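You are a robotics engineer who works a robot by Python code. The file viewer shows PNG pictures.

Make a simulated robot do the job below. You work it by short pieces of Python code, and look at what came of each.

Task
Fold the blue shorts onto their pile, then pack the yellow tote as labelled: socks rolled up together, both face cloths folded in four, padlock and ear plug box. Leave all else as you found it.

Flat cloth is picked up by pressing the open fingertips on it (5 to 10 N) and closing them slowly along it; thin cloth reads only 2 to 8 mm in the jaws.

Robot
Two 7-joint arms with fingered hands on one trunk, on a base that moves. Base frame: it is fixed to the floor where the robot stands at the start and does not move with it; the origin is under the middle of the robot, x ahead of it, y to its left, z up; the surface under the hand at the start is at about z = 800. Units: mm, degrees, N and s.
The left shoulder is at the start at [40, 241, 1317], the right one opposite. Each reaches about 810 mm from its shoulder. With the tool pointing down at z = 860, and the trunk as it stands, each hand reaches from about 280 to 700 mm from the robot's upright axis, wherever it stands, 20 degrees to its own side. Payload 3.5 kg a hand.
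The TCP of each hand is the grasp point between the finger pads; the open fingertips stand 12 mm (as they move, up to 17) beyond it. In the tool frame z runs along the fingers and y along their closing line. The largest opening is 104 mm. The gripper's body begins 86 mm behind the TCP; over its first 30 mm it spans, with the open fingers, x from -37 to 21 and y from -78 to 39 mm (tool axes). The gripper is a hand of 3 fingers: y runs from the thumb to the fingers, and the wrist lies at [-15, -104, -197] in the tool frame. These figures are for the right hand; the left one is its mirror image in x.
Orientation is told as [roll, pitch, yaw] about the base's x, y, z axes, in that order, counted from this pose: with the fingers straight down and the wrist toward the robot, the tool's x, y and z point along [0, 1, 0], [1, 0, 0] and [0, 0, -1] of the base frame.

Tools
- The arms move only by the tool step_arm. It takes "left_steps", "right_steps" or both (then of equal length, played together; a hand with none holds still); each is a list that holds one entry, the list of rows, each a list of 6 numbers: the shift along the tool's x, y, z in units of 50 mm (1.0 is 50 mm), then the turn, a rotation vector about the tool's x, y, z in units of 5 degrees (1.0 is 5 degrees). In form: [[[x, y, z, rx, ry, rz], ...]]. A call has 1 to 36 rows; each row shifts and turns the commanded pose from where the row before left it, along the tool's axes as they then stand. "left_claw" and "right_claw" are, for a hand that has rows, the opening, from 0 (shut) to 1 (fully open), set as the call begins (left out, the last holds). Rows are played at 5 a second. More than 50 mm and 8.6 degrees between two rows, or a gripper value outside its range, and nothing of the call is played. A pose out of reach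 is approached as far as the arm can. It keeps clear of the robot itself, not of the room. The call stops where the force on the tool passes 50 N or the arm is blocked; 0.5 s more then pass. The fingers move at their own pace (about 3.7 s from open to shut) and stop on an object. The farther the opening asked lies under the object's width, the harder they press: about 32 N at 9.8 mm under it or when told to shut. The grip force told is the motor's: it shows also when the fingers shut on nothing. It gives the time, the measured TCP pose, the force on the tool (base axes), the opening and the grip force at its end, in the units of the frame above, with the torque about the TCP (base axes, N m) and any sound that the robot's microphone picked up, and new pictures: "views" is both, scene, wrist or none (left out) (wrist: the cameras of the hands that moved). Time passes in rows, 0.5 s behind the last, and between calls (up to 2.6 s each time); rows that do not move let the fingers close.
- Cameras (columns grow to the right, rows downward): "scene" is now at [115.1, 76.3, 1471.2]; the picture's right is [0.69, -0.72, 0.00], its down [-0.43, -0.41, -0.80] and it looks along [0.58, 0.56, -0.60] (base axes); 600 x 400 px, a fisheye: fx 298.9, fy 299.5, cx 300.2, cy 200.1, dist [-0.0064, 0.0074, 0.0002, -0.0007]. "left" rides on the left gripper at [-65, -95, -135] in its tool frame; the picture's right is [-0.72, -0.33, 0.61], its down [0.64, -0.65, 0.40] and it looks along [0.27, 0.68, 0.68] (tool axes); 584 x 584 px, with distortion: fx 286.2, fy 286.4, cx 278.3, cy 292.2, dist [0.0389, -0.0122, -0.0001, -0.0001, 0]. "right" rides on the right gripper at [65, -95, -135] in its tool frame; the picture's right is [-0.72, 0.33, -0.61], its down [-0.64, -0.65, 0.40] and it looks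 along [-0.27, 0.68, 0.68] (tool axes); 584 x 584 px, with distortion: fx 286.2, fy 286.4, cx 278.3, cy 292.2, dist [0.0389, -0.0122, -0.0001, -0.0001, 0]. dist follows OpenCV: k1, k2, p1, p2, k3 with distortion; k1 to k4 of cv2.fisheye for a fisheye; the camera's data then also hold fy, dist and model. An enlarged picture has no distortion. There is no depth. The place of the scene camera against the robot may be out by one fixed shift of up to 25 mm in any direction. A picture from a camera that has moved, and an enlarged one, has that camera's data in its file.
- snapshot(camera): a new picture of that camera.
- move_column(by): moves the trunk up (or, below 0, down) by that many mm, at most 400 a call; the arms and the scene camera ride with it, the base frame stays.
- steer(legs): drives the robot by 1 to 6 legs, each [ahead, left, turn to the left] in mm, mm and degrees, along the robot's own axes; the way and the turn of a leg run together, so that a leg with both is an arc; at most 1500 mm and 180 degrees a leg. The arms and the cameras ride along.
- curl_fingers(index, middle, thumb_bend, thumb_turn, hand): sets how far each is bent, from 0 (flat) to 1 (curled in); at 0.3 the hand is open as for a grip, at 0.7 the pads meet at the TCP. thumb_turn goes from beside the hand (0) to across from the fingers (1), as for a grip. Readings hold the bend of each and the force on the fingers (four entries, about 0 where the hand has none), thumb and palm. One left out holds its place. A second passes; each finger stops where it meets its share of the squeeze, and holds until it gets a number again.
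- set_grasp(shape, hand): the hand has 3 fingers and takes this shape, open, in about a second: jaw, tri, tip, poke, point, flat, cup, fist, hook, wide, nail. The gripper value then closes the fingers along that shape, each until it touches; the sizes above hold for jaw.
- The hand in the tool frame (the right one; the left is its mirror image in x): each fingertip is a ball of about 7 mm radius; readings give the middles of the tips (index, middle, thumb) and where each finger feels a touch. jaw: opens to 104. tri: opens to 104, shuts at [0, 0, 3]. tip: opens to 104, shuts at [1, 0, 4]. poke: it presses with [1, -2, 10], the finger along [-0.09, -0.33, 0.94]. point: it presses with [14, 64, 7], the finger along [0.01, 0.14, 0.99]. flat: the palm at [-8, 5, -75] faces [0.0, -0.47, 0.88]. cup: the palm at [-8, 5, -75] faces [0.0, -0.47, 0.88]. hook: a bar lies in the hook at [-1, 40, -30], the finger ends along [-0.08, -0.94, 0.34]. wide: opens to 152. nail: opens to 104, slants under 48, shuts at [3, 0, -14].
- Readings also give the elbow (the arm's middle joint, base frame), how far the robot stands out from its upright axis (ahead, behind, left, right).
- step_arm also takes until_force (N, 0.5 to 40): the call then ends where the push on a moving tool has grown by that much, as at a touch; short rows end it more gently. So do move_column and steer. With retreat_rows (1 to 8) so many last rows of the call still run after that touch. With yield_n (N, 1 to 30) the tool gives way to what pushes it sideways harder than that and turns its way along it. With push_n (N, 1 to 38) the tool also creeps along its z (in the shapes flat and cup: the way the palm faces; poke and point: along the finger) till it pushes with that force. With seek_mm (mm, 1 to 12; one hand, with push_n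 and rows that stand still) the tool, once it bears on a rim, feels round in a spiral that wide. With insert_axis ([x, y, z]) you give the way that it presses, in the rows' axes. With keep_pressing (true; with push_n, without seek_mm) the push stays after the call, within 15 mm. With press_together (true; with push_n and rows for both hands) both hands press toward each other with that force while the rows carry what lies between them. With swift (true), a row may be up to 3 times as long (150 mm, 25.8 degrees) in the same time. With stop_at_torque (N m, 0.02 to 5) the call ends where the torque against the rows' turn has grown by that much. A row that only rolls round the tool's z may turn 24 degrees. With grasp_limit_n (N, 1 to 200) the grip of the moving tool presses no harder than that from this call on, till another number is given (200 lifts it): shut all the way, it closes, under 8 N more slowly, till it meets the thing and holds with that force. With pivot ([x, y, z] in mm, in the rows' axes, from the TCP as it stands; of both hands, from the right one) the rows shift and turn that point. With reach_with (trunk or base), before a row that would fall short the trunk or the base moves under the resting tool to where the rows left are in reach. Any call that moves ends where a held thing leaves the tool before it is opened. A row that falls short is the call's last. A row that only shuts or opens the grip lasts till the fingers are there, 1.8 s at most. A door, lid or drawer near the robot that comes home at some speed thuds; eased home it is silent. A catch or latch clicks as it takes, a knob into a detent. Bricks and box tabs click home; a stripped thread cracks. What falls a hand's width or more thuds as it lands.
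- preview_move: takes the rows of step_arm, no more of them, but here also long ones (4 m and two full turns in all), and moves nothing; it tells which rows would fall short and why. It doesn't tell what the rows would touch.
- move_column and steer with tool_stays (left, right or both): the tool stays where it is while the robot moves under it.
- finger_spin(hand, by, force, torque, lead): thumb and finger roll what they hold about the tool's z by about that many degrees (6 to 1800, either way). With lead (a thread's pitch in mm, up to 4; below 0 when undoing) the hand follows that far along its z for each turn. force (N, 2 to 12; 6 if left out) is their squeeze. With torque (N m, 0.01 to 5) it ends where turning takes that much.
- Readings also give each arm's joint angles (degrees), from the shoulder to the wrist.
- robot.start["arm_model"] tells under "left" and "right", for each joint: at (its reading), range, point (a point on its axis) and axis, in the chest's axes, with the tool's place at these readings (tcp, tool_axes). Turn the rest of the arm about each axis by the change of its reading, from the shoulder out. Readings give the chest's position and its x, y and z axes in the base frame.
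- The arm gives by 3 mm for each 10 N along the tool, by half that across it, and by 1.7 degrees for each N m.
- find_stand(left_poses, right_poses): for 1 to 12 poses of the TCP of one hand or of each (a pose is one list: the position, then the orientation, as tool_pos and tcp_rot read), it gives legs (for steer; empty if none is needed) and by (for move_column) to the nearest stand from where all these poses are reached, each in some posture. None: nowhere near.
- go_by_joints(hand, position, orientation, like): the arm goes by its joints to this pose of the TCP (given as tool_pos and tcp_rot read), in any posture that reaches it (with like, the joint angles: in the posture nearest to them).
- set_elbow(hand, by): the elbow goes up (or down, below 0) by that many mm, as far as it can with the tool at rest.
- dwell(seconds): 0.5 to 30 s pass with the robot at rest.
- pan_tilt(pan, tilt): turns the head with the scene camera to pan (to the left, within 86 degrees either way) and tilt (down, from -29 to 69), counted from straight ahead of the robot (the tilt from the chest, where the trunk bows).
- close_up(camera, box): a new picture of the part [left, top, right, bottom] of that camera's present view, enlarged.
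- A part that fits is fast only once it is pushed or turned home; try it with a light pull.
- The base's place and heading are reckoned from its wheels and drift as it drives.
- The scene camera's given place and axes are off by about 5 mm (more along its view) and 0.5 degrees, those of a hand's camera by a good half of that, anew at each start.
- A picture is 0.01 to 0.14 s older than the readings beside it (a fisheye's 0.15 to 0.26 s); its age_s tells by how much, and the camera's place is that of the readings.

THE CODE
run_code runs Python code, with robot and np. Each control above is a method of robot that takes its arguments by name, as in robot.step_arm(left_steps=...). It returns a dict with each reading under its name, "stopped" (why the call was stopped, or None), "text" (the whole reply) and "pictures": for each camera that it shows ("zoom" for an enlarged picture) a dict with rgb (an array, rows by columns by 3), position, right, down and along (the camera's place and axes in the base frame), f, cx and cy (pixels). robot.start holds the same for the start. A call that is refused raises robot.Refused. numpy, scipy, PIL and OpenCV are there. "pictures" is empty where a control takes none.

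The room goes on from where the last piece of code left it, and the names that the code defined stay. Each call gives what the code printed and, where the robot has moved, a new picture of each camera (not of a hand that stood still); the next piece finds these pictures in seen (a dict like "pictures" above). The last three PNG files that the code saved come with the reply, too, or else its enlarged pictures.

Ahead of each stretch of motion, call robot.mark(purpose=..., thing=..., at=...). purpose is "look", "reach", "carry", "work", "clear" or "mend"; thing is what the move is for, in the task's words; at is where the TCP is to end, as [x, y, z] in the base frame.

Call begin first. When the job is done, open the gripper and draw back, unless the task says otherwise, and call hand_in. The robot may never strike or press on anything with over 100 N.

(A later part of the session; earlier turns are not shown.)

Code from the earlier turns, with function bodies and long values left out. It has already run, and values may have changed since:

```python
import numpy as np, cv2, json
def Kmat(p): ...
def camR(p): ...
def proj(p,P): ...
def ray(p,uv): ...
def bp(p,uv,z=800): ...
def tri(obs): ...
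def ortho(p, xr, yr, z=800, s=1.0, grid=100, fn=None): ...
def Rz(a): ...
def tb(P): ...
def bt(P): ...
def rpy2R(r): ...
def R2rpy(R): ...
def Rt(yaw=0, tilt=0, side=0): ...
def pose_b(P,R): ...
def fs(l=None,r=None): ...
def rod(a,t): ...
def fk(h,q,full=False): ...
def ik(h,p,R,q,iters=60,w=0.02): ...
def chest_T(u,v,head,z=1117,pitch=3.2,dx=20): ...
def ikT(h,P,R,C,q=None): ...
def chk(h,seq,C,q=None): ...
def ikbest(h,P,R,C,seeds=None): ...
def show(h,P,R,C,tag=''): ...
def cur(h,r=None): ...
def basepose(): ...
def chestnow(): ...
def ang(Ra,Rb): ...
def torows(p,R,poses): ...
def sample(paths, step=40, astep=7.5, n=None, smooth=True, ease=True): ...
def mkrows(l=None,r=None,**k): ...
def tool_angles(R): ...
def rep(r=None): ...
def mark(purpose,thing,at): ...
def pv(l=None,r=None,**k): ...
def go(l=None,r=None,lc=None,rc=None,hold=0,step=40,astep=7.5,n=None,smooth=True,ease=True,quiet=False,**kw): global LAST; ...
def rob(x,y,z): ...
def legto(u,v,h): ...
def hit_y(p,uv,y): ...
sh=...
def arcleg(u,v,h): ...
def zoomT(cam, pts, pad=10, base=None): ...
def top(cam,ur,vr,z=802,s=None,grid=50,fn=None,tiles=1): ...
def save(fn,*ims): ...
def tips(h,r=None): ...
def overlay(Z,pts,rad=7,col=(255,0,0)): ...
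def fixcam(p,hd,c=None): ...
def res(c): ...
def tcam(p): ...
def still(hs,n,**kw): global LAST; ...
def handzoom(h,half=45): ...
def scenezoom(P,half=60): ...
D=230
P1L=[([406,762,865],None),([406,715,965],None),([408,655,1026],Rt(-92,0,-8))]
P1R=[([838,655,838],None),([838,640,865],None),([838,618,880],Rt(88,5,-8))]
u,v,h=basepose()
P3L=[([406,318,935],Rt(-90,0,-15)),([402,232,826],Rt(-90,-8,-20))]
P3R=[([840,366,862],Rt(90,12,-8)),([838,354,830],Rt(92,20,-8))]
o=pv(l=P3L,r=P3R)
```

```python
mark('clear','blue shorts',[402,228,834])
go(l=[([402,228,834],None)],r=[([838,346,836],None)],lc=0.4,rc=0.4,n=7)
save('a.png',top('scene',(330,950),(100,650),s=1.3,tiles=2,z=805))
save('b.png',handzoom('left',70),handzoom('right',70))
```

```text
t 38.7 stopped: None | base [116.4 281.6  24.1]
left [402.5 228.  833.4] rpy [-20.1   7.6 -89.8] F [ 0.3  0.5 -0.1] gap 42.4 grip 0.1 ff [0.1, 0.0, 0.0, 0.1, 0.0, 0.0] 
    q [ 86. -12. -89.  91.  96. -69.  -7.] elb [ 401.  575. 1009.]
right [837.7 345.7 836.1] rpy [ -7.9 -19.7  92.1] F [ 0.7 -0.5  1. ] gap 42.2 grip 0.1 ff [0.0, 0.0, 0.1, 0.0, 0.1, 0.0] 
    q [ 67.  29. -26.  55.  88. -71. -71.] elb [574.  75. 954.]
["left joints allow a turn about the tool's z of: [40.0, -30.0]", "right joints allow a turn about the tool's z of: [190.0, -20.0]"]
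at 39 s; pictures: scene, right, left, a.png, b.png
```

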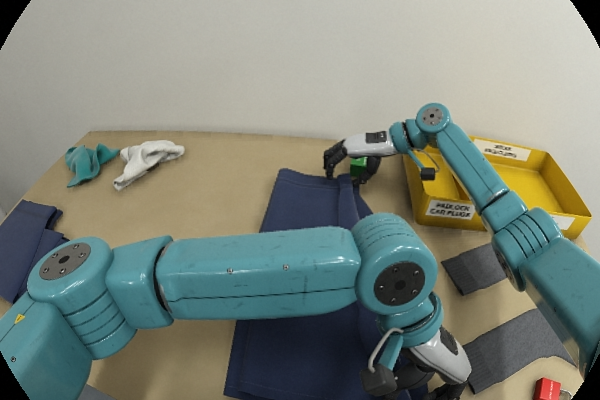

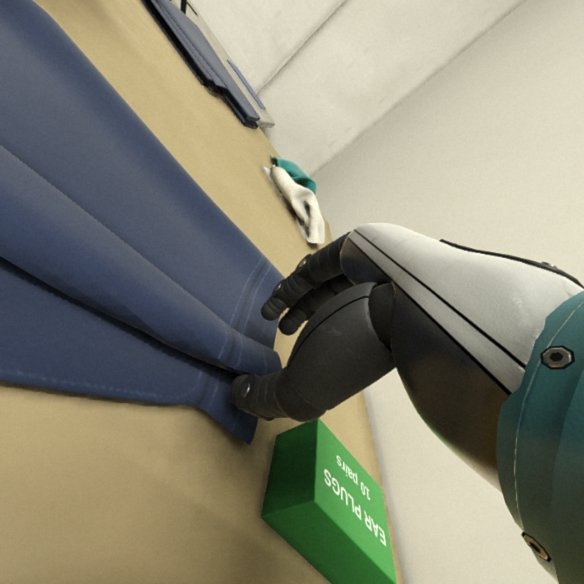

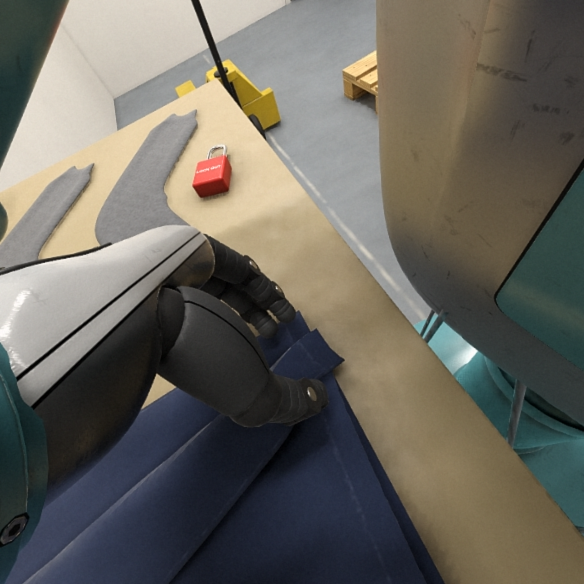

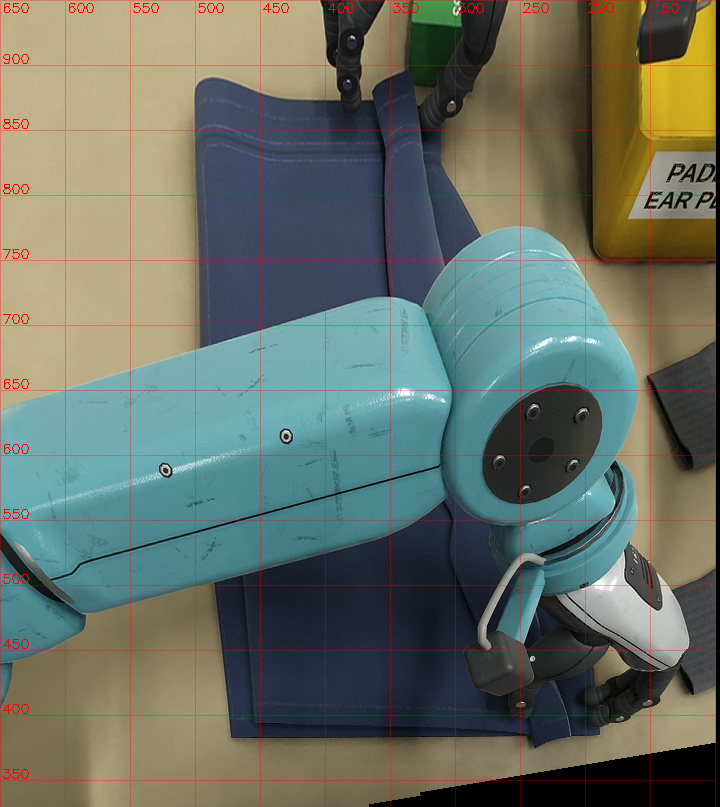

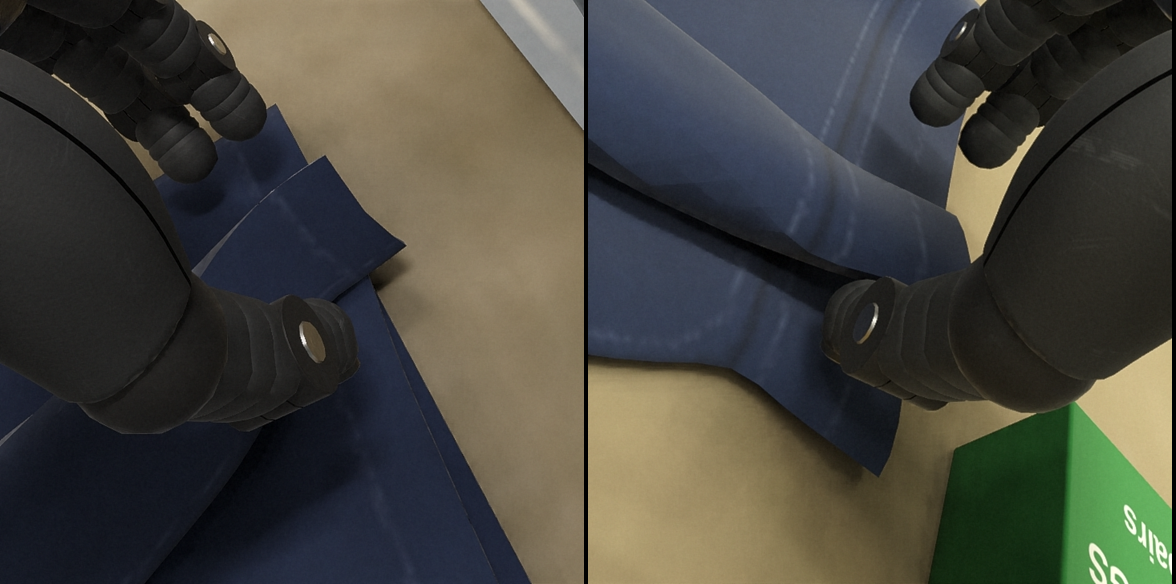

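```python
mark('reach','blue shorts',[600,330,900])
PL=[([405,240,880],None),([500,400,940],Rt(-50,0,-8)),([585,500,930],Rt(0))]
PR=[([830,346,880],Rt(90,10,-5)),([640,300,905],Rt(85,0,0))]
PR=[PR[0],([735,322,905],Rt(88,4,-2)),PR[1]]
o=pv(l=PL,r=PR)
if 'short' not in o['text']:
    go(l=PL,r=PR)
    save('a.png',top('scene',(330,950),(100,650),s=1.4,tiles=2,z=807),top('left',(330,950),(100,650),s=1.4,z=807))
```

```text
16 rows: every row is in reach
left fingertips at the last pose, as now bent (base frame): [[374.0, 692.0, 928.0], [368.0, 708.0, 928.0], [320.0, 676.0, 929.0]]
right fingertips at the last pose, as now bent (base frame): [[459.0, 550.0, 900.0], [475.0, 555.0, 900.0], [482.0, 497.0, 901.0]]
t 42.4 stopped: None | base [116.4 281.6  24.1]
left [585.8 499.  932.1] rpy [ 0.4 -0.1 -0.3] F [ 0.1 -0.7 -0.2] gap 42.4 grip 0.1 ff [0.1, 0.0, 0.0, 0.1, 0.0, 0.0] 
    q [110.  24. -90. 112.  62. -75.  68.] elb [ 333.  751. 1123.]
right [640.1 300.2 904.3] rpy [-0.3 -0.5 84.8] F [ 0.6  0.8 -0.4] gap 42.2 grip 0.1 ff [0.0, 0.0, 0.0, 0.0, 0.1, 0.1] 
    q [ 58.  50. -29. 118.  81. -85. -11.] elb [545. -30. 962.]
["left joints allow a turn about the tool's z of: [150.0, -150.0]", "right joints allow a turn about the tool's z of: [160.0, -170.0]"]
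at 42 s; pictures: scene, right, left, a.png
```

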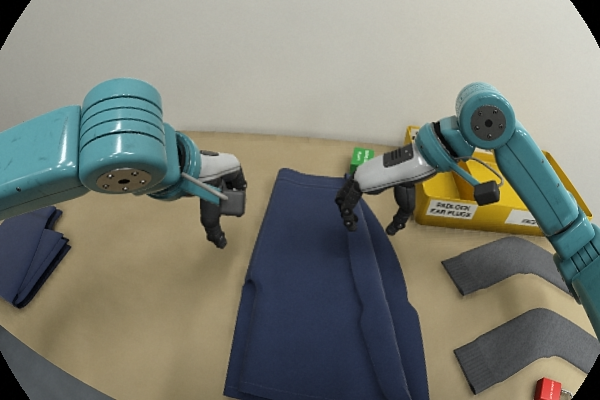

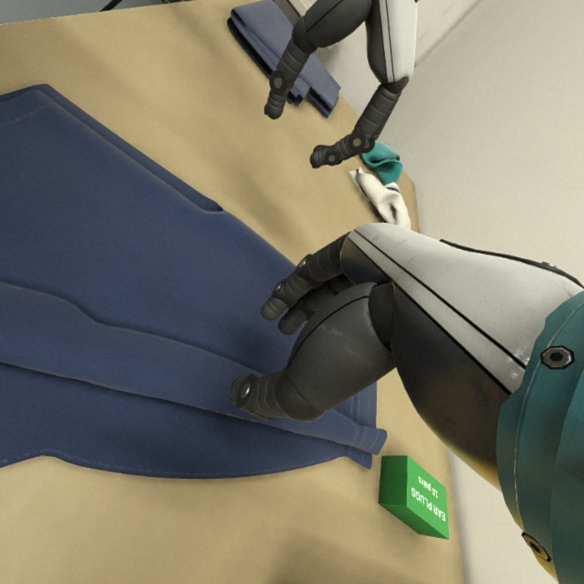

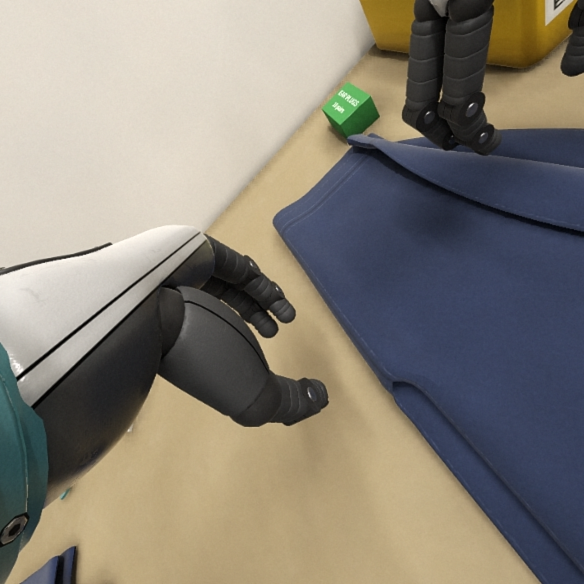

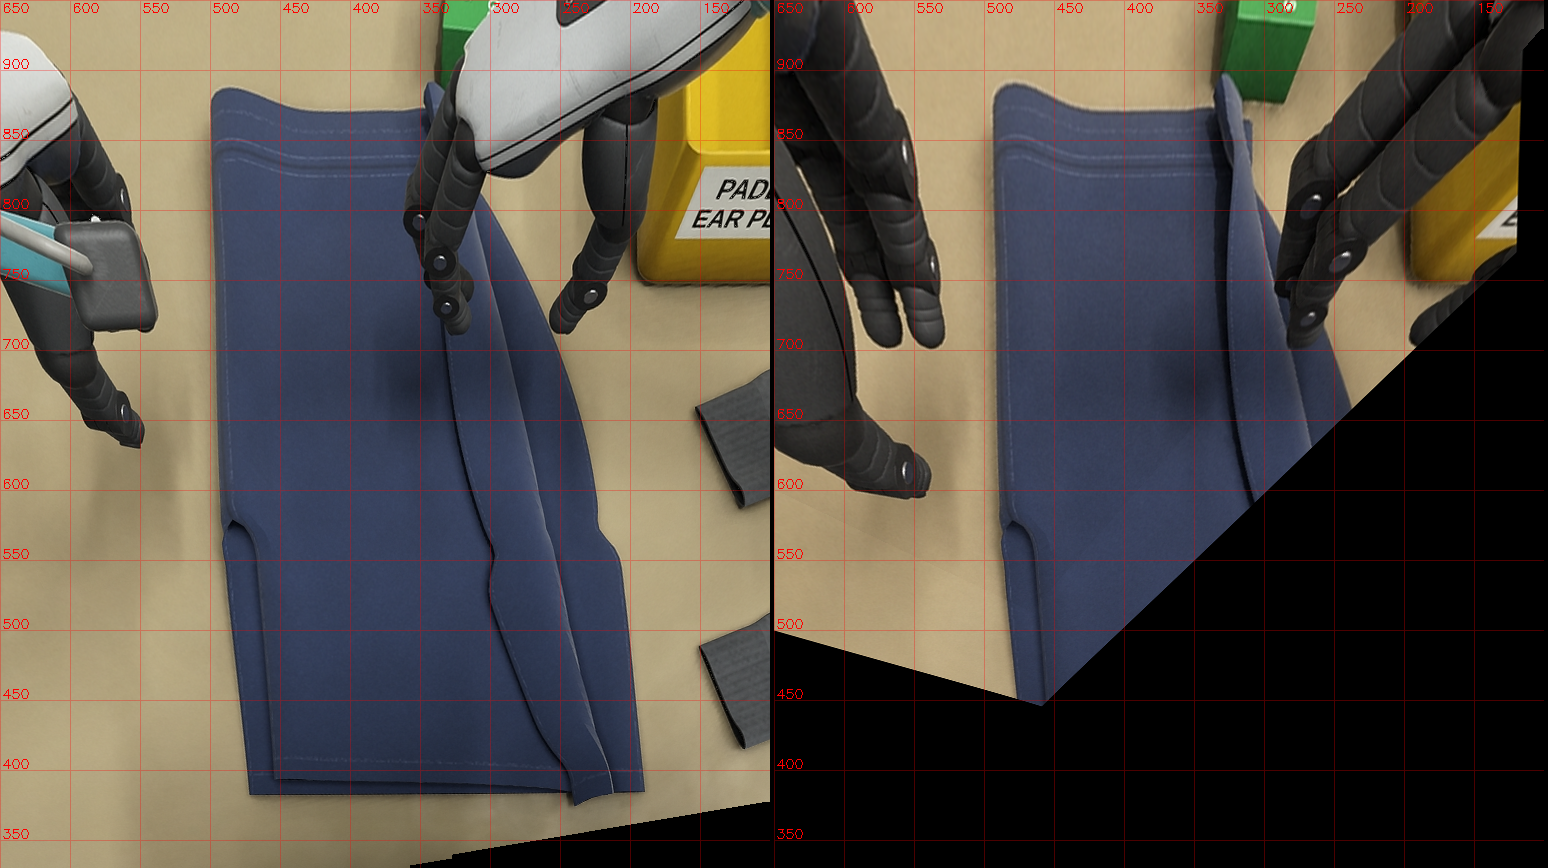

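```python
Rs=Rt(100,-14)
tipf=np.array([-2.,38,3.5])   # between index and middle at an opening of 62
def tcp_for(P,R,off): return np.array(P,float)-R@np.array(off,float)
A=tcp_for([590,338,826],Rs,tipf)
mark('mend','blue shorts',A)
go(r=[(A+[10,0,30],Rs),(A,Rs)],rc=0.6,quiet=True)
go(r=[(A-[0,0,16],Rs)],n=6,ease=False,until_force=3)
print(tips('right'))
save('a.png',handzoom('right',70),scenezoom([590,300,810],80))
```

```text
t 46.0 stopped: stopped in row 6 (right hand): the force on the tool changed by as much as was asked; the commanded pose now lies on the row's line, as far along as the tool got | base [116.4 281.6  24.1]
left [585.6 498.6 932.3] rpy [ 0.4 -0.1 -0.4] F [ 0.1 -0.6  0.2] gap 42.4 grip 0.0 ff [0.1, 0.1, 0.1, 0.0, 0.1, 0.0] 
    q [110.  24. -90. 112.  62. -75.  68.] elb [ 333.  751. 1123.]
right [594.4 301.7 825.5] rpy [-0.1 13.9 99.7] F [-1.   0.8  1.6] gap 61.2 grip 0.0 ff [0.0, 0.1, 0.0, 0.1, 0.0, 0.0] 
    q [ 58.  44. -43. 118.  74. -91. -18.] elb [548.  -0. 943.]
["right joints allow a turn about the tool's z of: [70.0, -130.0]"]
[[582.6 335.9 812.6]
 [599.3 338.2 812.1]
 [601.  263.5 832.5]]
at 46 s; pictures: scene, right, a.png
```

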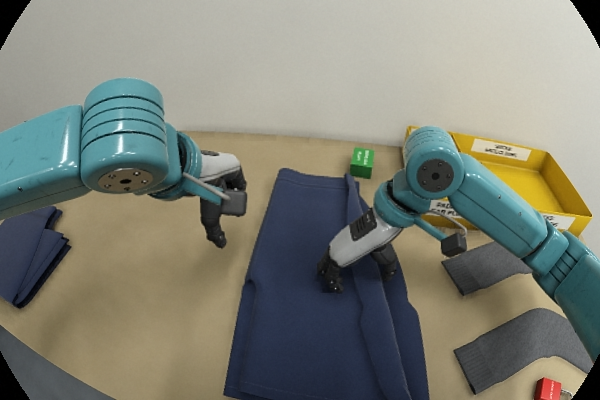

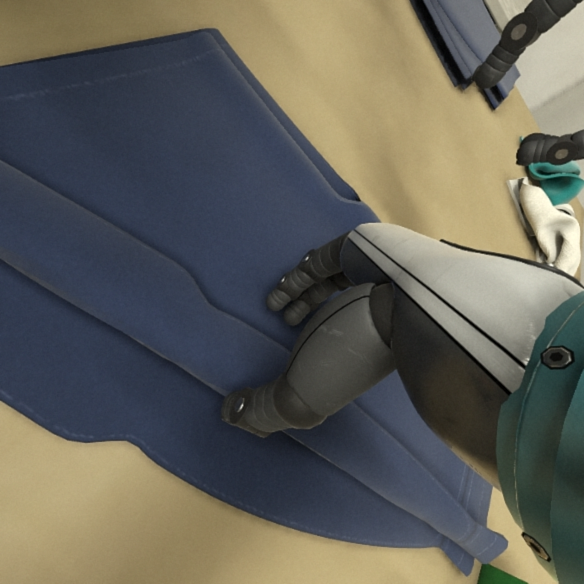

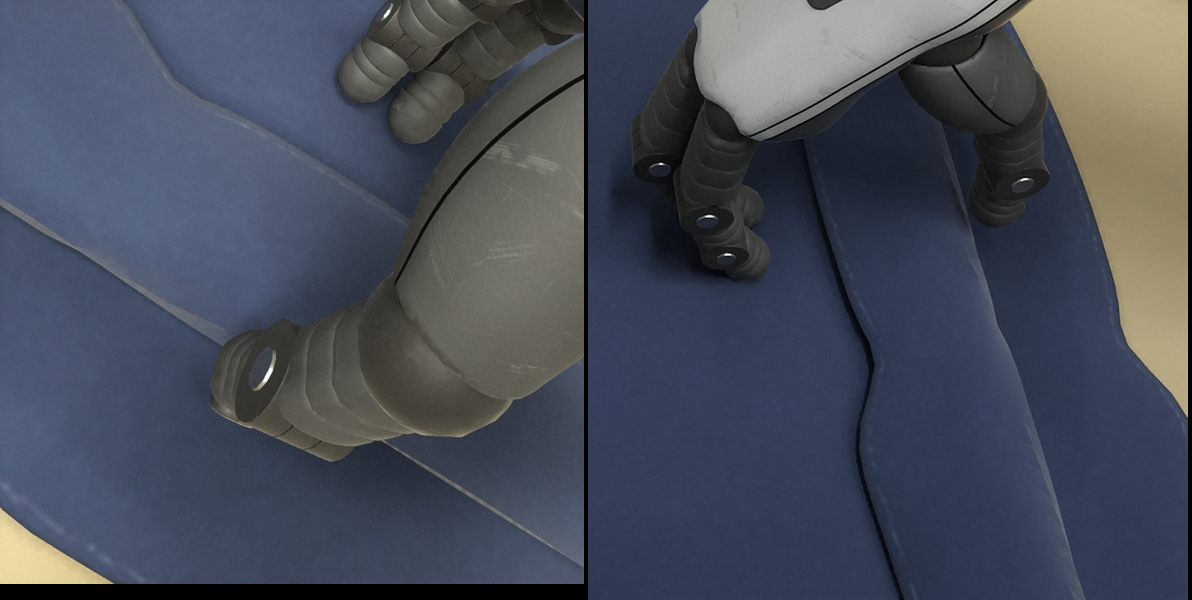

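```python
p,R=cur('right'); d=np.array([0.17,-0.985,0])
mark('mend','blue shorts',p+d*140+[0,0,12])
go(r=[(p+d*8+[0,0,2.2],None),(p+d*75+[0,0,2.4],None),(p+d*110+[0,0,6],None),(p+d*140+[0,0,14],None)],step=14)
save('a.png',top('scene',(330,950),(100,650),s=1.4,tiles=2,z=807),handzoom('right',70))
```

```text
t 48.9 stopped: None | base [116.4 281.6  24.1]
left [585.7 498.8 932.2] rpy [ 0.4 -0.1 -0.4] F [-0.  -0.5  0.3] gap 42.4 grip 0.0 ff [0.0, 0.1, 0.1, 0.0, 0.1, 0.0] 
    q [110.  24. -90. 112.  62. -75.  68.] elb [ 333.  751. 1123.]
right [618.3 164.3 839.3] rpy [-0.2 14.  99.7] F [-0.6  1.3 -1.1] gap 61.9 grip 0.1 ff [0.1, 0.1, 0.0, 0.0, 0.0, 0.0] 
    q [ 44.  71. -29. 121.  91. -82. -36.] elb [ 492. -119. 1011.]
["right joints allow a turn about the tool's z of: [60.0, -170.0]"]
at 49 s; pictures: scene, right, a.png
```

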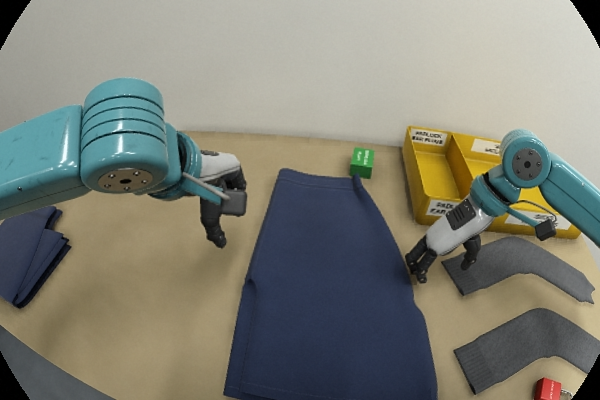

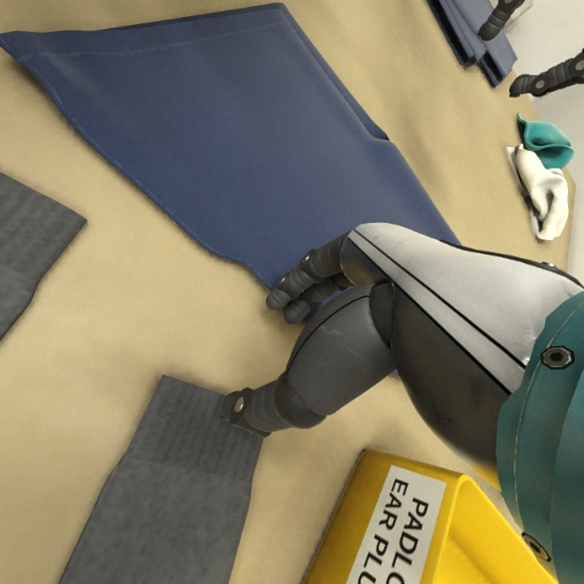

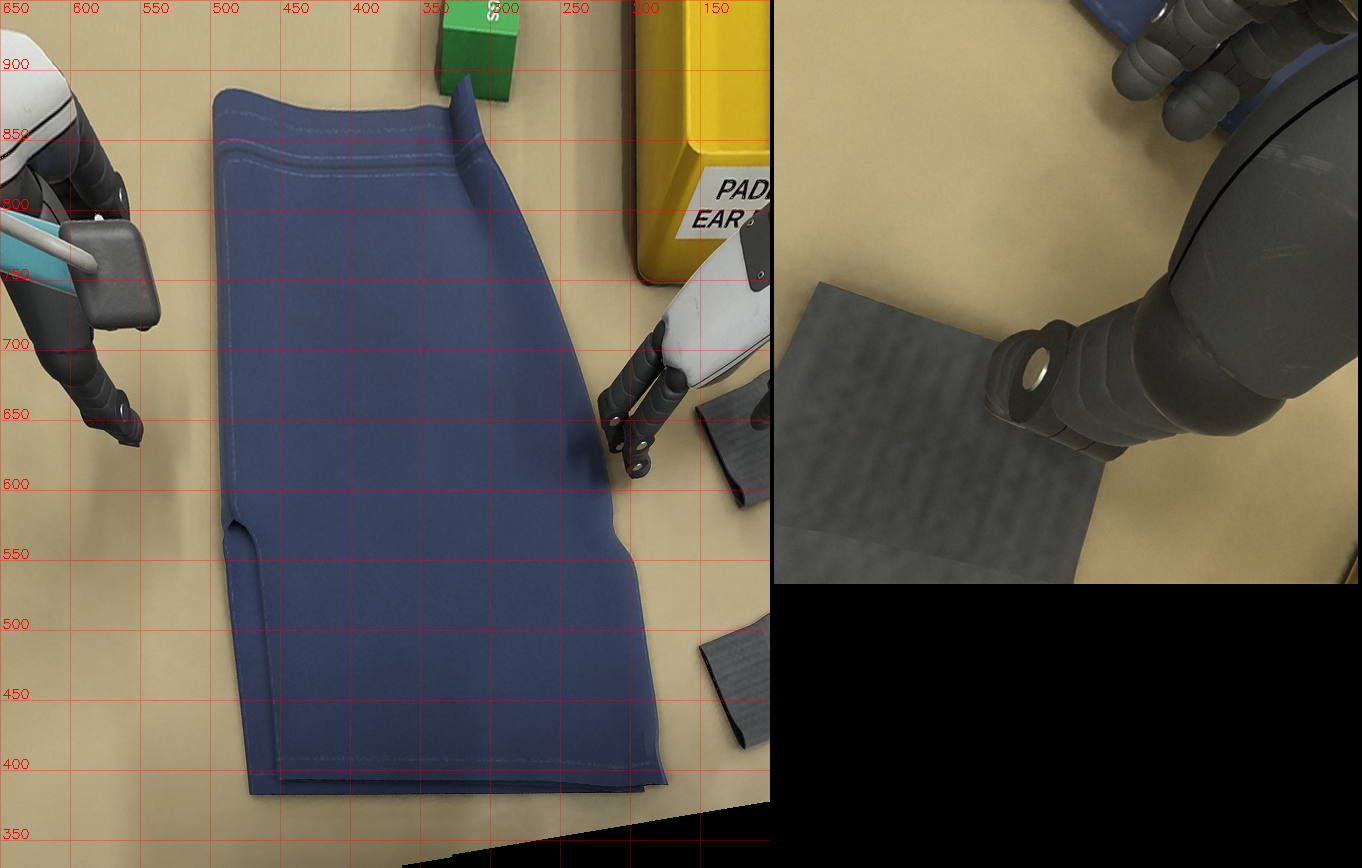

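```python
G2L=np.array([602,452,823.]); G2R=np.array([602,248,823.])
PL=[([598,470,870],Rt(0)),(G2L,Rt(0)),(G2L-[0,0,0.1],Rt(0))]
PR=[([612,190,872],Rt(60,-8)),(G2R+[0,-6,30],Rt(8,-1)),(G2R,Rt(0))]
PL=[([592,485,900],Rt(0)),(G2L+[0,4,30],Rt(0)),(G2L,Rt(0))]
o=pv(l=PL+[([602,452,1110],None)],r=PR+[([602,248,1110],None)])
if 'short' not in o['text']:
    mark('reach','blue shorts',G2R)
    go(l=PL,r=PR,lc=0.68,rc=0.68)
    mark('work','blue shorts',G2R-[0,0,8])
    still(['left','right'],6,push_n=8); rep()
    still(['left','right'],10,push_n=8,left_claw=0,right_claw=0); rep()
    save('b.png',handzoom('left',60),handzoom('right',60))
    save('a.png',scenezoom([602,350,810],200))
```

```text
27 rows: right hand would fall short: row 13, 14, 15, 21 (row 13: joint 4 at its end (1 is at the shoulder); short by 4.0 mm and 3.0 degrees; another posture of the arm reaches the last pose; with reach_with the robot looks for a place from which the rows are in reach)
left fingertips at the last pose, as now bent (base frame): [[408.0, 655.0, 1106.0], [401.0, 671.0, 1106.0], [353.0, 639.0, 1107.0]]
right fingertips at the last pose, as now bent (base frame): [[492.0, 483.0, 1106.0], [499.0, 467.0, 1106.0], [424.0, 447.0, 1107.0]]
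at 49 s; pictures: scene
```

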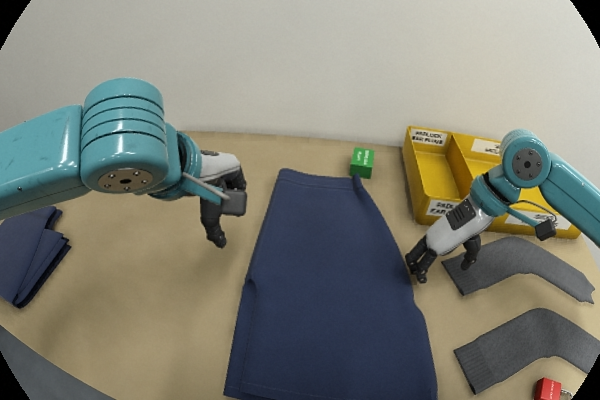

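```python
PR=[([618,185,875],Rt(75,-9)),([612,240,890],Rt(25))]
o=pv(r=PR)
C=chest_T(-40,350,0,1097,13.3,83)
sh('right',[612,240,890],Rt(25),C,'');sh('left',[586,499,932],Rt(0),C,'');sh('right',G2R,Rt(0),C,'');sh('left',G2L,Rt(0),C,'');sh('right',[602,248,1110],Rt(0),C,'');sh('right',[400,248,835],Rt(0,10),C,'')
if 'short' not in o['text']:
    mark('reach','blue shorts',[612,240,890])
    go(r=PR,rc=0.68)
    LAST=robot.steer(legs=[arcleg(-40,350,0)],tool_stays='both'); rep()
    save('a.png',top('scene',(300,950),(100,1350),s=1.0,tiles=2,z=807))
```

```text
12 rows: right hand would fall short: row 12 (row 12: joint 4 at its end (1 is at the shoulder); short by 5.0 mm and 4.0 degrees; the last pose is in reach with the trunk moved by 50.0 mm; with reach_with the robot looks for a place from which the rows are in reach)
right fingertips at the last pose, as now bent (base frame): [[492.0, 490.0, 886.0], [505.0, 479.0, 886.0], [445.0, 429.0, 887.0]]
 right err 0 0 [ 83.  27. -59.  85.  54. -75.  24.] elb [ 330.   -4. 1007.] wr [ 470. -168.  101.]
 left err 0 0 [103.  36. -83.  97.  58. -79.  63.] elb [ 324.  743. 1096.] wr [419. 164. 132.]
 right err 0 0 [ 75.  22. -62.  88.  32. -82.  55.] elb [324.  20. 968.] wr [ 460. -117.   30.]
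 left err 0 0 [ 89.  26. -82.  88.  44. -73.  66.] elb [ 338.  697. 1024.] wr [460. 117.  30.]
 right err 0 0 [125.  20. -82.  73.  75. -88.  52.] elb [ 333.   31. 1203.] wr [ 394. -117.  309.]
 right err 0 0 [  82.   36.  -91.  141.   22. -104.   97.] elb [307. -43. 999.] wr [ 234. -117.  -33.]
at 49 s; pictures: scene
```

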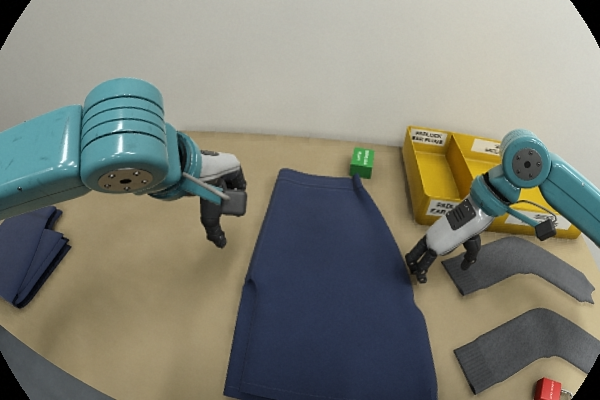

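```python
PR=[([618,185,875],Rt(80,-9)),([615,240,890],Rt(45))]
o=pv(r=PR)
if 'short' not in o['text']:
    mark('reach','blue shorts',[615,240,890])
    go(r=PR,rc=0.68)
    LAST=robot.steer(legs=[arcleg(-40,350,0)],tool_stays='both'); rep()
    save('a.png',top('scene',(300,950),(100,1350),s=1.0,tiles=2,z=807))
```

```text
9 rows: every row is in reach
right fingertips at the last pose, as now bent (base frame): [[483.0, 497.0, 886.0], [498.0, 490.0, 886.0], [459.0, 423.0, 887.0]]
t 51.3 stopped: None | base [116.4 281.6  24.1]
left [585.6 498.4 932.4] rpy [ 0.4 -0.1 -0.4] F [-0.1 -0.5 -0.1] gap 42.4 grip 0.1 ff [0.0, 0.1, 0.1, 0.1, 0.0, 0.0] 
    q [110.  24. -90. 112.  62. -75.  68.] elb [ 333.  751. 1123.]
right [615.1 239.7 890.2] rpy [ 0.2  0.  45.1] F [ 0.7  0.2 -0.3] gap 69.0 grip 0.1 ff [0.0, 0.0, 0.0, 0.1, 0.0, 0.1] 
    q [ 46.  67. -27. 141.  61. -80.  38.] elb [ 501. -105.  998.]
["right joints allow a turn about the tool's z of: [10.0, -220.0]"]
t 55.3 stopped: None | base [-36.8 351.5  -0.6]
left [590.3 492.9 932. ] rpy [ 0.4  0.1 -1. ] F [-0.7 -0.5 -0.3] gap 42.4 grip 0.0 ff [0.1, 0.1, 0.0, 0.0, 0.0, 0.0] 
    q [108.  35. -90.  96.  61. -76.  64.] elb [ 330.  740. 1115.]
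right [616.9 233.4 889.5] rpy [ 0.1  0.5 44.3] F [-0.2  0.6 -0.2] gap 69.0 grip 0.0 ff [0.0, 0.0, 0.0, 0.0, 0.0, 0.1] 
    q [ 78.  22. -46.  76.  61. -78.  -7.] elb [330.  14. 989.]
at 55 s; pictures: scene, right, left, a.png
```

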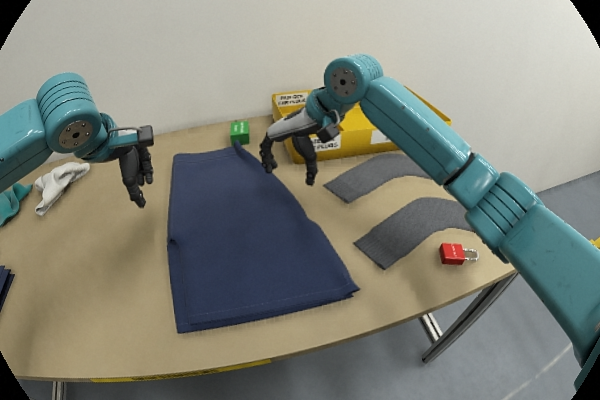

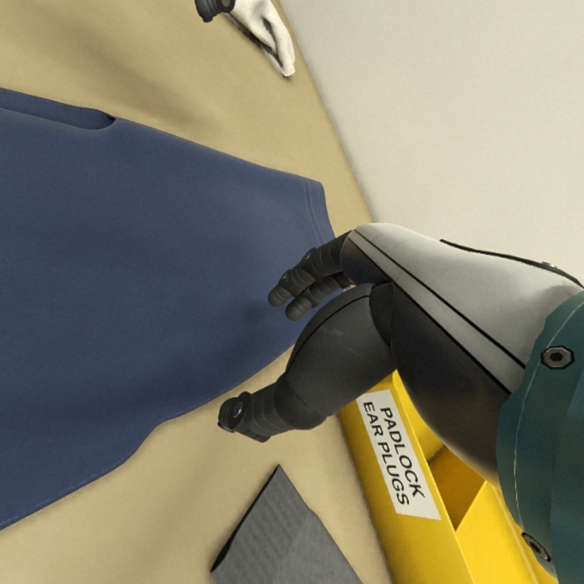

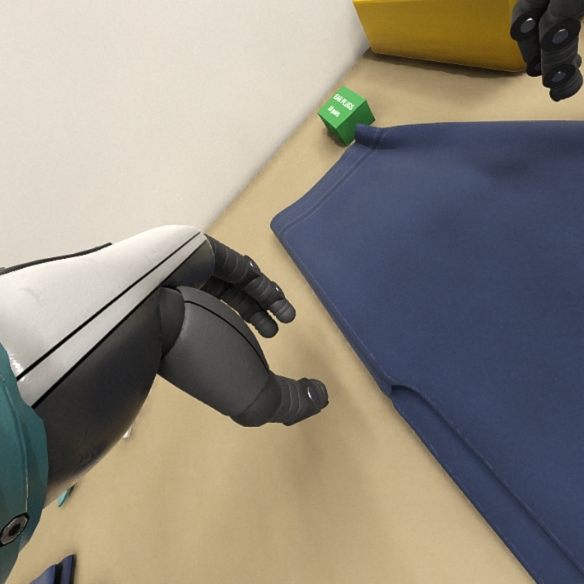

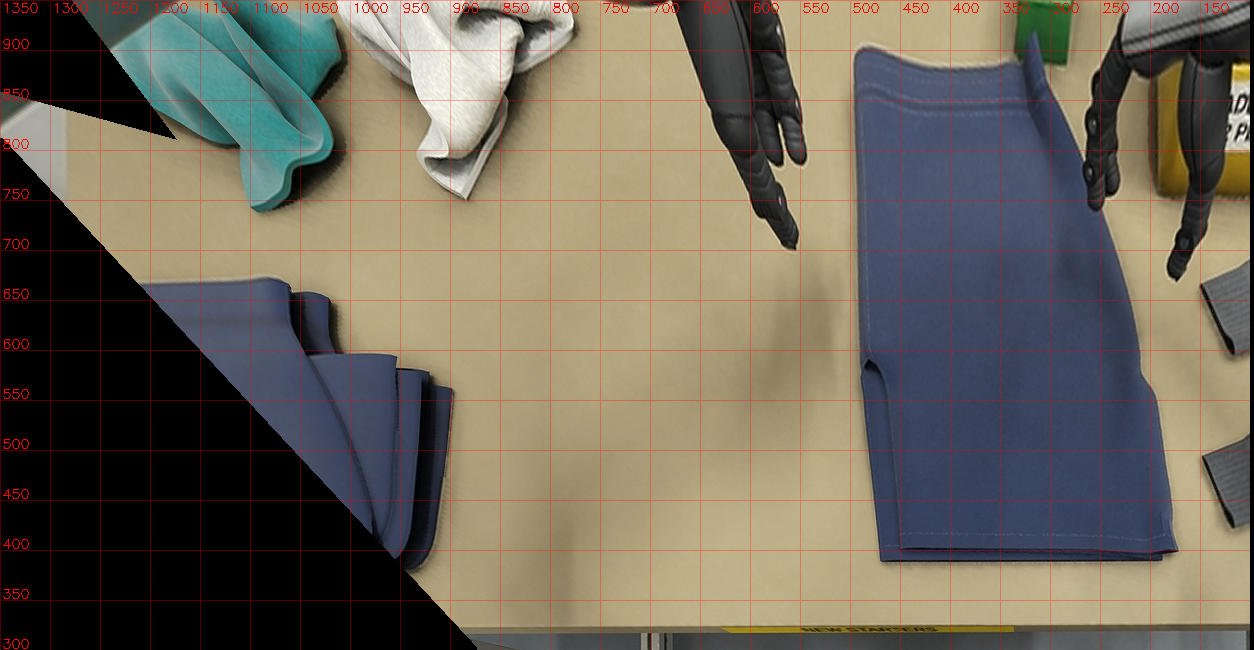

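```python
G2L=np.array([607,450,823.]); G2R=np.array([607,246,823.])
PR=[(G2R+[3,-4,30],Rt(8)),(G2R,Rt(0))]
PL=[(G2L+[-3,10,35],Rt(0)),(G2L,Rt(0))]
o=pv(l=PL+[([607,450,1110],None)],r=PR+[([607,246,1110],None)])
if 'short' not in o['text']:
    mark('reach','blue shorts',G2R)
    go(l=PL,r=PR,lc=0.68,rc=0.68)
    mark('work','blue shorts',G2R-[0,0,8])
    still(['left','right'],6,push_n=8); rep()
    still(['left','right'],10,push_n=8,left_claw=0,right_claw=0); rep()
    save('b.png',handzoom('left',60),handzoom('right',60))
    save('a.png',scenezoom([602,350,810],200))
```

```text
19 rows: every row is in reach
left fingertips at the last pose, as now bent (base frame): [[413.0, 655.0, 1106.0], [407.0, 671.0, 1106.0], [359.0, 639.0, 1107.0]]
right fingertips at the last pose, as now bent (base frame): [[501.0, 484.0, 1106.0], [507.0, 468.0, 1106.0], [425.0, 445.0, 1107.0]]
t 57.2 stopped: None | base [-36.9 351.5  -0.6]
left [606.7 449.7 823.4] rpy [ 0.3 -0.2  0. ] F [-0.7 -0.1  0. ] gap 71.2 grip 0.0 ff [0.0, 0.0, 0.1, 0.1, 0.0, 0.0] 
    q [ 97.  26. -95.  87.  49. -68.  72.] elb [ 350.  695. 1061.]
right [606.5 246.3 822.9] rpy [ 0.2 -0.2 -0.2] F [0.3 0.6 0.3] gap 69.0 grip 0.1 ff [0.0, 0.0, 0.0, 0.1, 0.0, 0.0] 
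    q [ 68.  18. -52.  87.  25. -85.  47.] elb [314.  39. 940.]
["left joints allow a turn about the tool's z of: [100.0, -80.0]", "right joints allow a turn about the tool's z of: [80.0, -90.0]"]
t 59.0 stopped: None | base [-36.9 351.5  -0.6]
left [607.  449.5 814.9] rpy [ 0.3 -0.4 -0. ] F [-0.4  0.4  8.1] gap 70.5 grip 0.1 ff [0.0, 0.0, 0.1, 0.0, 0.0, 0.0] 
    q [ 96.  26. -95.  87.  48. -67.  72.] elb [ 349.  694. 1055.]
right [607.2 246.5 814.9] rpy [ 0.2 -0.4 -0. ] F [ 0.1 -0.6  8.8] gap 71.4 grip 0.1 ff [0.0, 0.0, 0.1, 0.0, 0.0, 0.0] 
    q [ 68.  17. -52.  86.  24. -84.  47.] elb [312.  40. 936.]
['left_mean force: [-0.16, -0.11, 4.59]', 'right_mean force: [0.39, -0.26, 4.41]', "left joints allow a turn about the tool's z of: [100.0, -80.0]", "right joints allow a turn about the tool's z of: [80.0, -90.0]"]
t 64.5 stopped: None | base [-36.9 351.5  -0.6]
left [607.2 448.2 816.5] rpy [-0.3 -0.3 -0.1] F [ 0.8 -2.2  8.7] gap 0.0 grip 31.6 ff [0.0, 0.0, 0.0, 0.0, 0.0, 0.1] 
    q [ 96.  26. -95.  87.  48. -67.  72.] elb [ 350.  695. 1056.]
right [606.8 246.9 817.4] rpy [ 0.3 -0.5 -0. ] F [0.9 1.4 7.5] gap 0.0 grip 31.7 ff [0.0, 0.0, 0.0, 0.0, 0.0, 0.0] 
    q [ 68.  17. -52.  86.  25. -84.  47.] elb [312.  40. 937.]
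['left_mean force: [1.16, -1.27, 8.17]', 'right_mean force: [0.15, 1.3, 8.19]', "left joints allow a turn about the tool's z of: [100.0, -80.0]", "right joints allow a turn about the tool's z of: [80.0, -100.0]"]
at 65 s; pictures: scene, right, left, b.png, a.png
```

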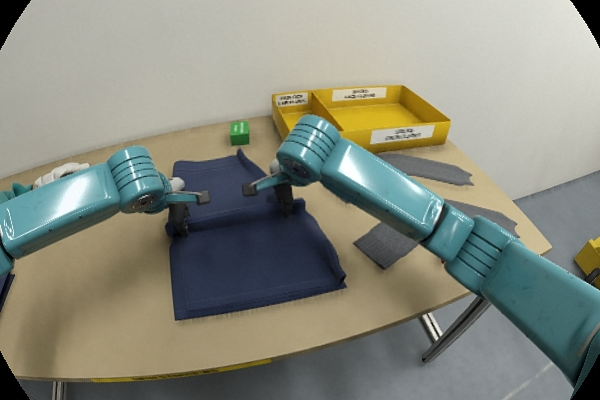

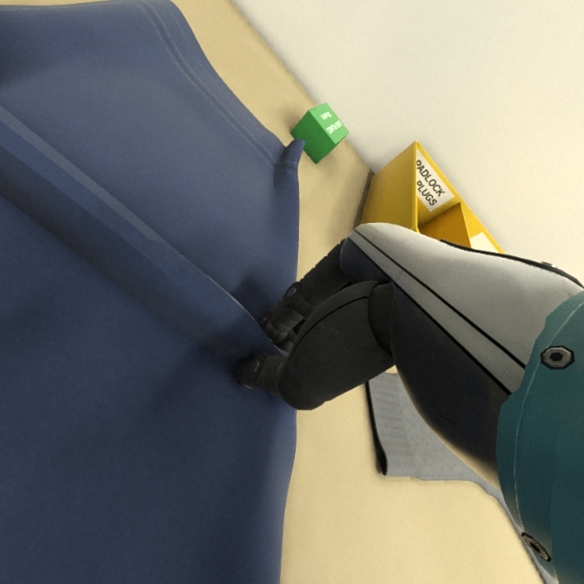

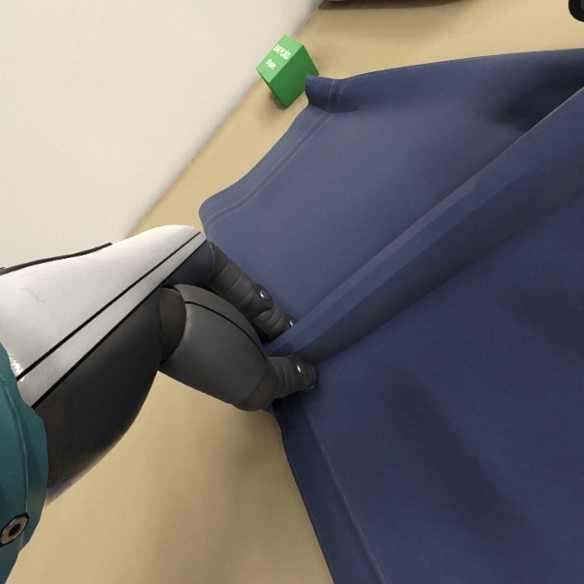

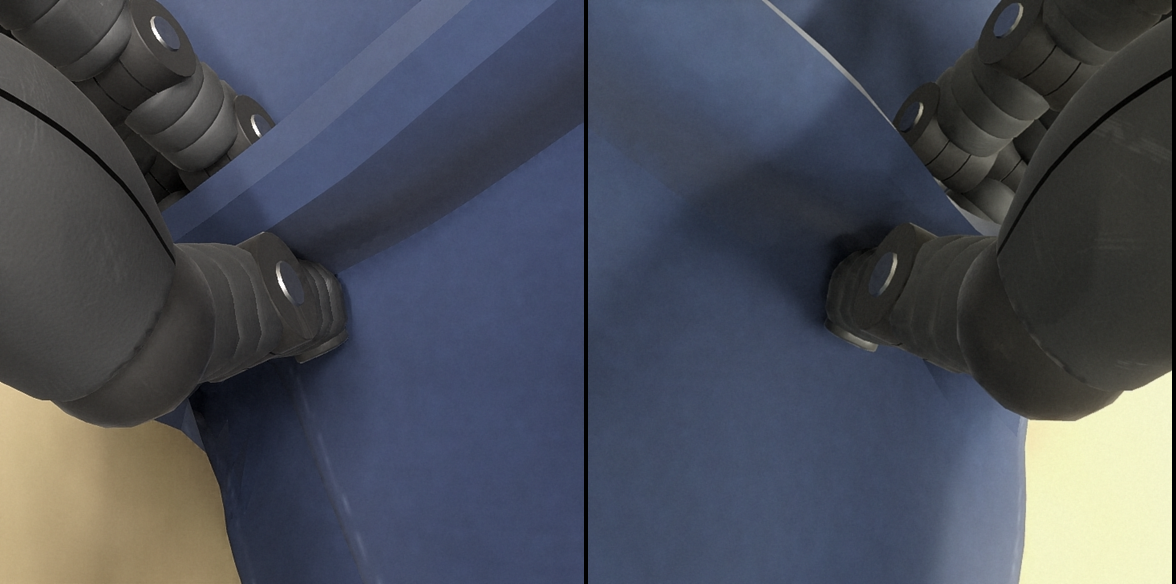

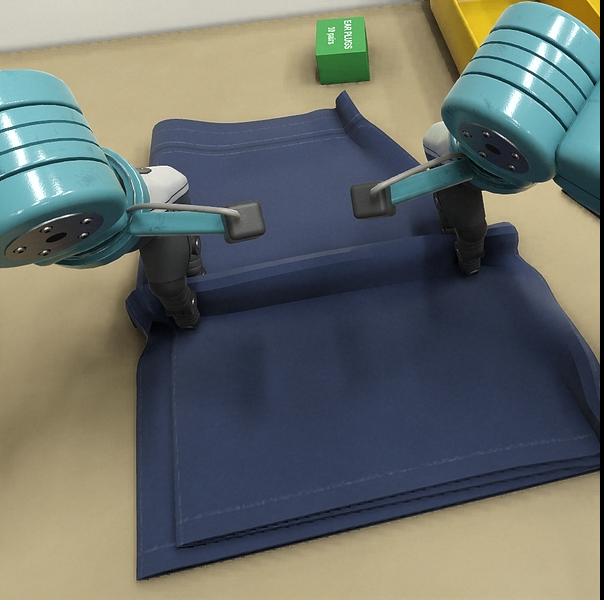

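```python
mark('carry','blue shorts',[607,246,900])
go(l=[([607,451,900],Rt(0))],r=[([607,244,900],Rt(0))],step=18)
save('b.png',handzoom('left',90),handzoom('right',90))
save('a.png',scenezoom([602,350,830],200))
```

```text
t 66.2 stopped: None | base [-36.9 351.5  -0.6]
left [606.5 450.3 894.6] rpy [ 0.4  0.4 -0.1] F [-0.1 -5.1 -1.4] gap 0.0 grip 31.9 ff [0.0, 0.0, 0.0, 0.1, 0.0, 0.0] 
    q [104.  27. -91.  89.  57. -74.  68.] elb [ 350.  699. 1096.]
right [607.  244.7 895.1] rpy [-0.1  0.4  0. ] F [ 0.5  5.5 -1.5] gap 0.0 grip 32.3 ff [0.0, 0.0, 0.1, 0.0, 0.0, 0.0] 
    q [ 75.  16. -48.  88.  30. -94.  44.] elb [332.  45. 972.]
["left joints allow a turn about the tool's z of: [100.0, -90.0]", "right joints allow a turn about the tool's z of: [80.0, -100.0]"]
at 66 s; pictures: scene, right, left, b.png, a.png
```

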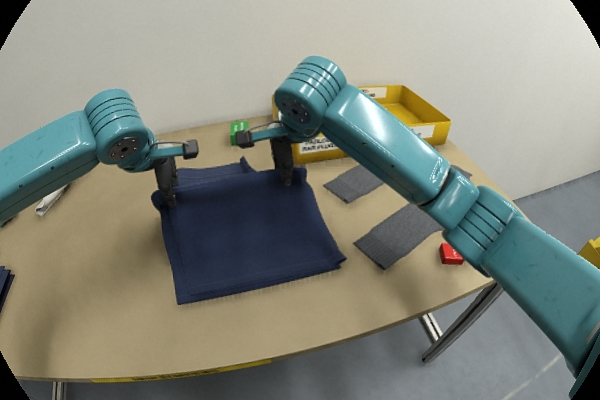

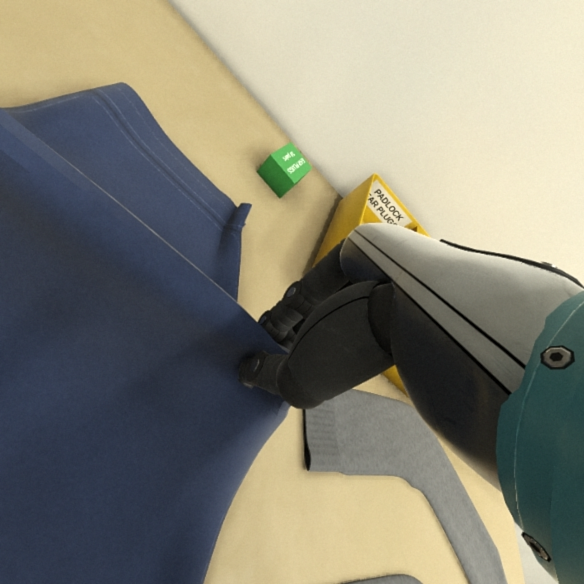

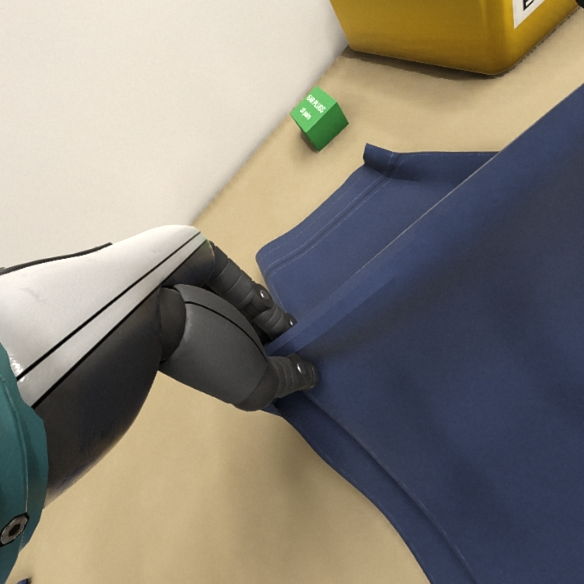

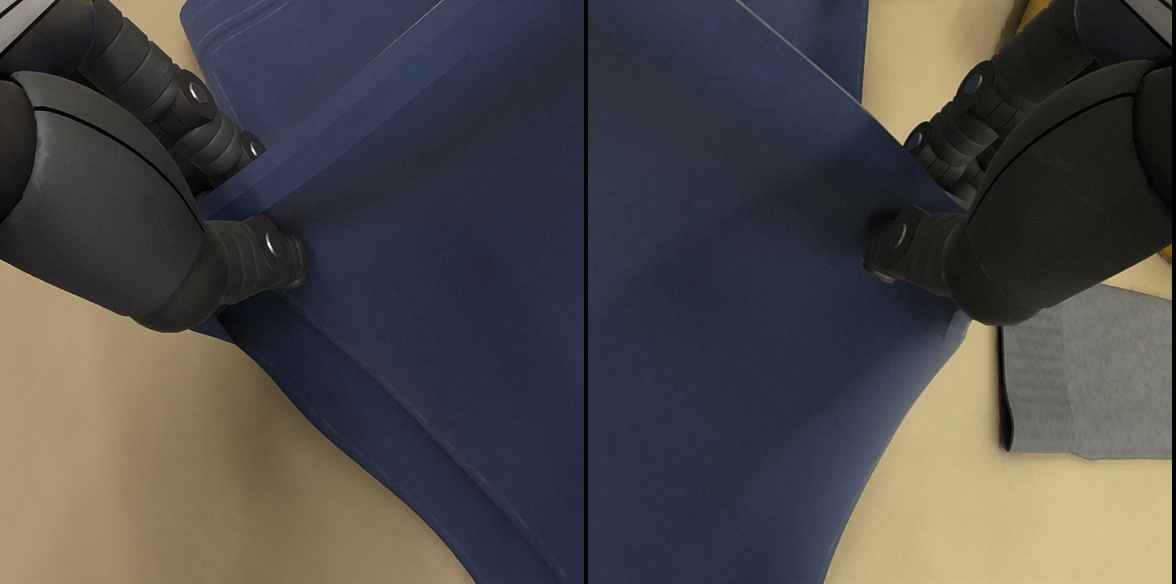

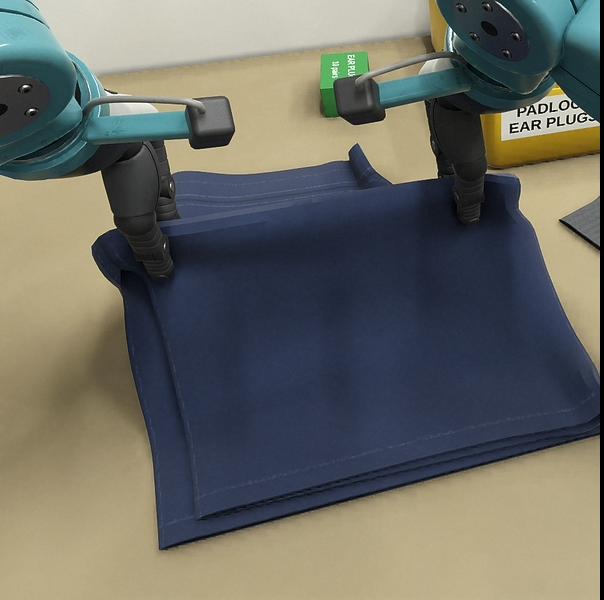

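```python
mark('carry','blue shorts',[640,1000,1095])
go(l=[([615,448.5,935],None)],r=[([615,246.5,935],None)],step=22,quiet=True)
LAST=robot.move_column(by=165); rep()
save('a.png',scenezoom([610,350,950],220))
print(LAST['chest position'])
```

```text
t 69.9 stopped: None | base [-36.9 351.5  -0.6]
left [ 616.1  450.1 1098.6] rpy [0.3 0.1 0.1] F [-0.4 -2.5 -1.8] gap 0.0 grip 32.1 ff [0.0, 0.1, 0.1, 0.1, 0.0, 0.0] 
    q [ 81.  13. -56.  68.  38. -85.  42.] elb [ 310.  635. 1203.]
right [ 616.6  245.8 1098.9] rpy [-0.3  0.3  0. ] F [ 0.4  2.7 -1.4] gap 0.0 grip 32.1 ff [0.0, 0.0, 0.1, 0.0, 0.1, 0.1] 
    q [ 72.   3. -33.  66.  18. -91.  28.] elb [ 299.  108. 1165.]
[-141.8, 322.1, 1261.3]
at 70 s; pictures: scene, right, left, a.png
```

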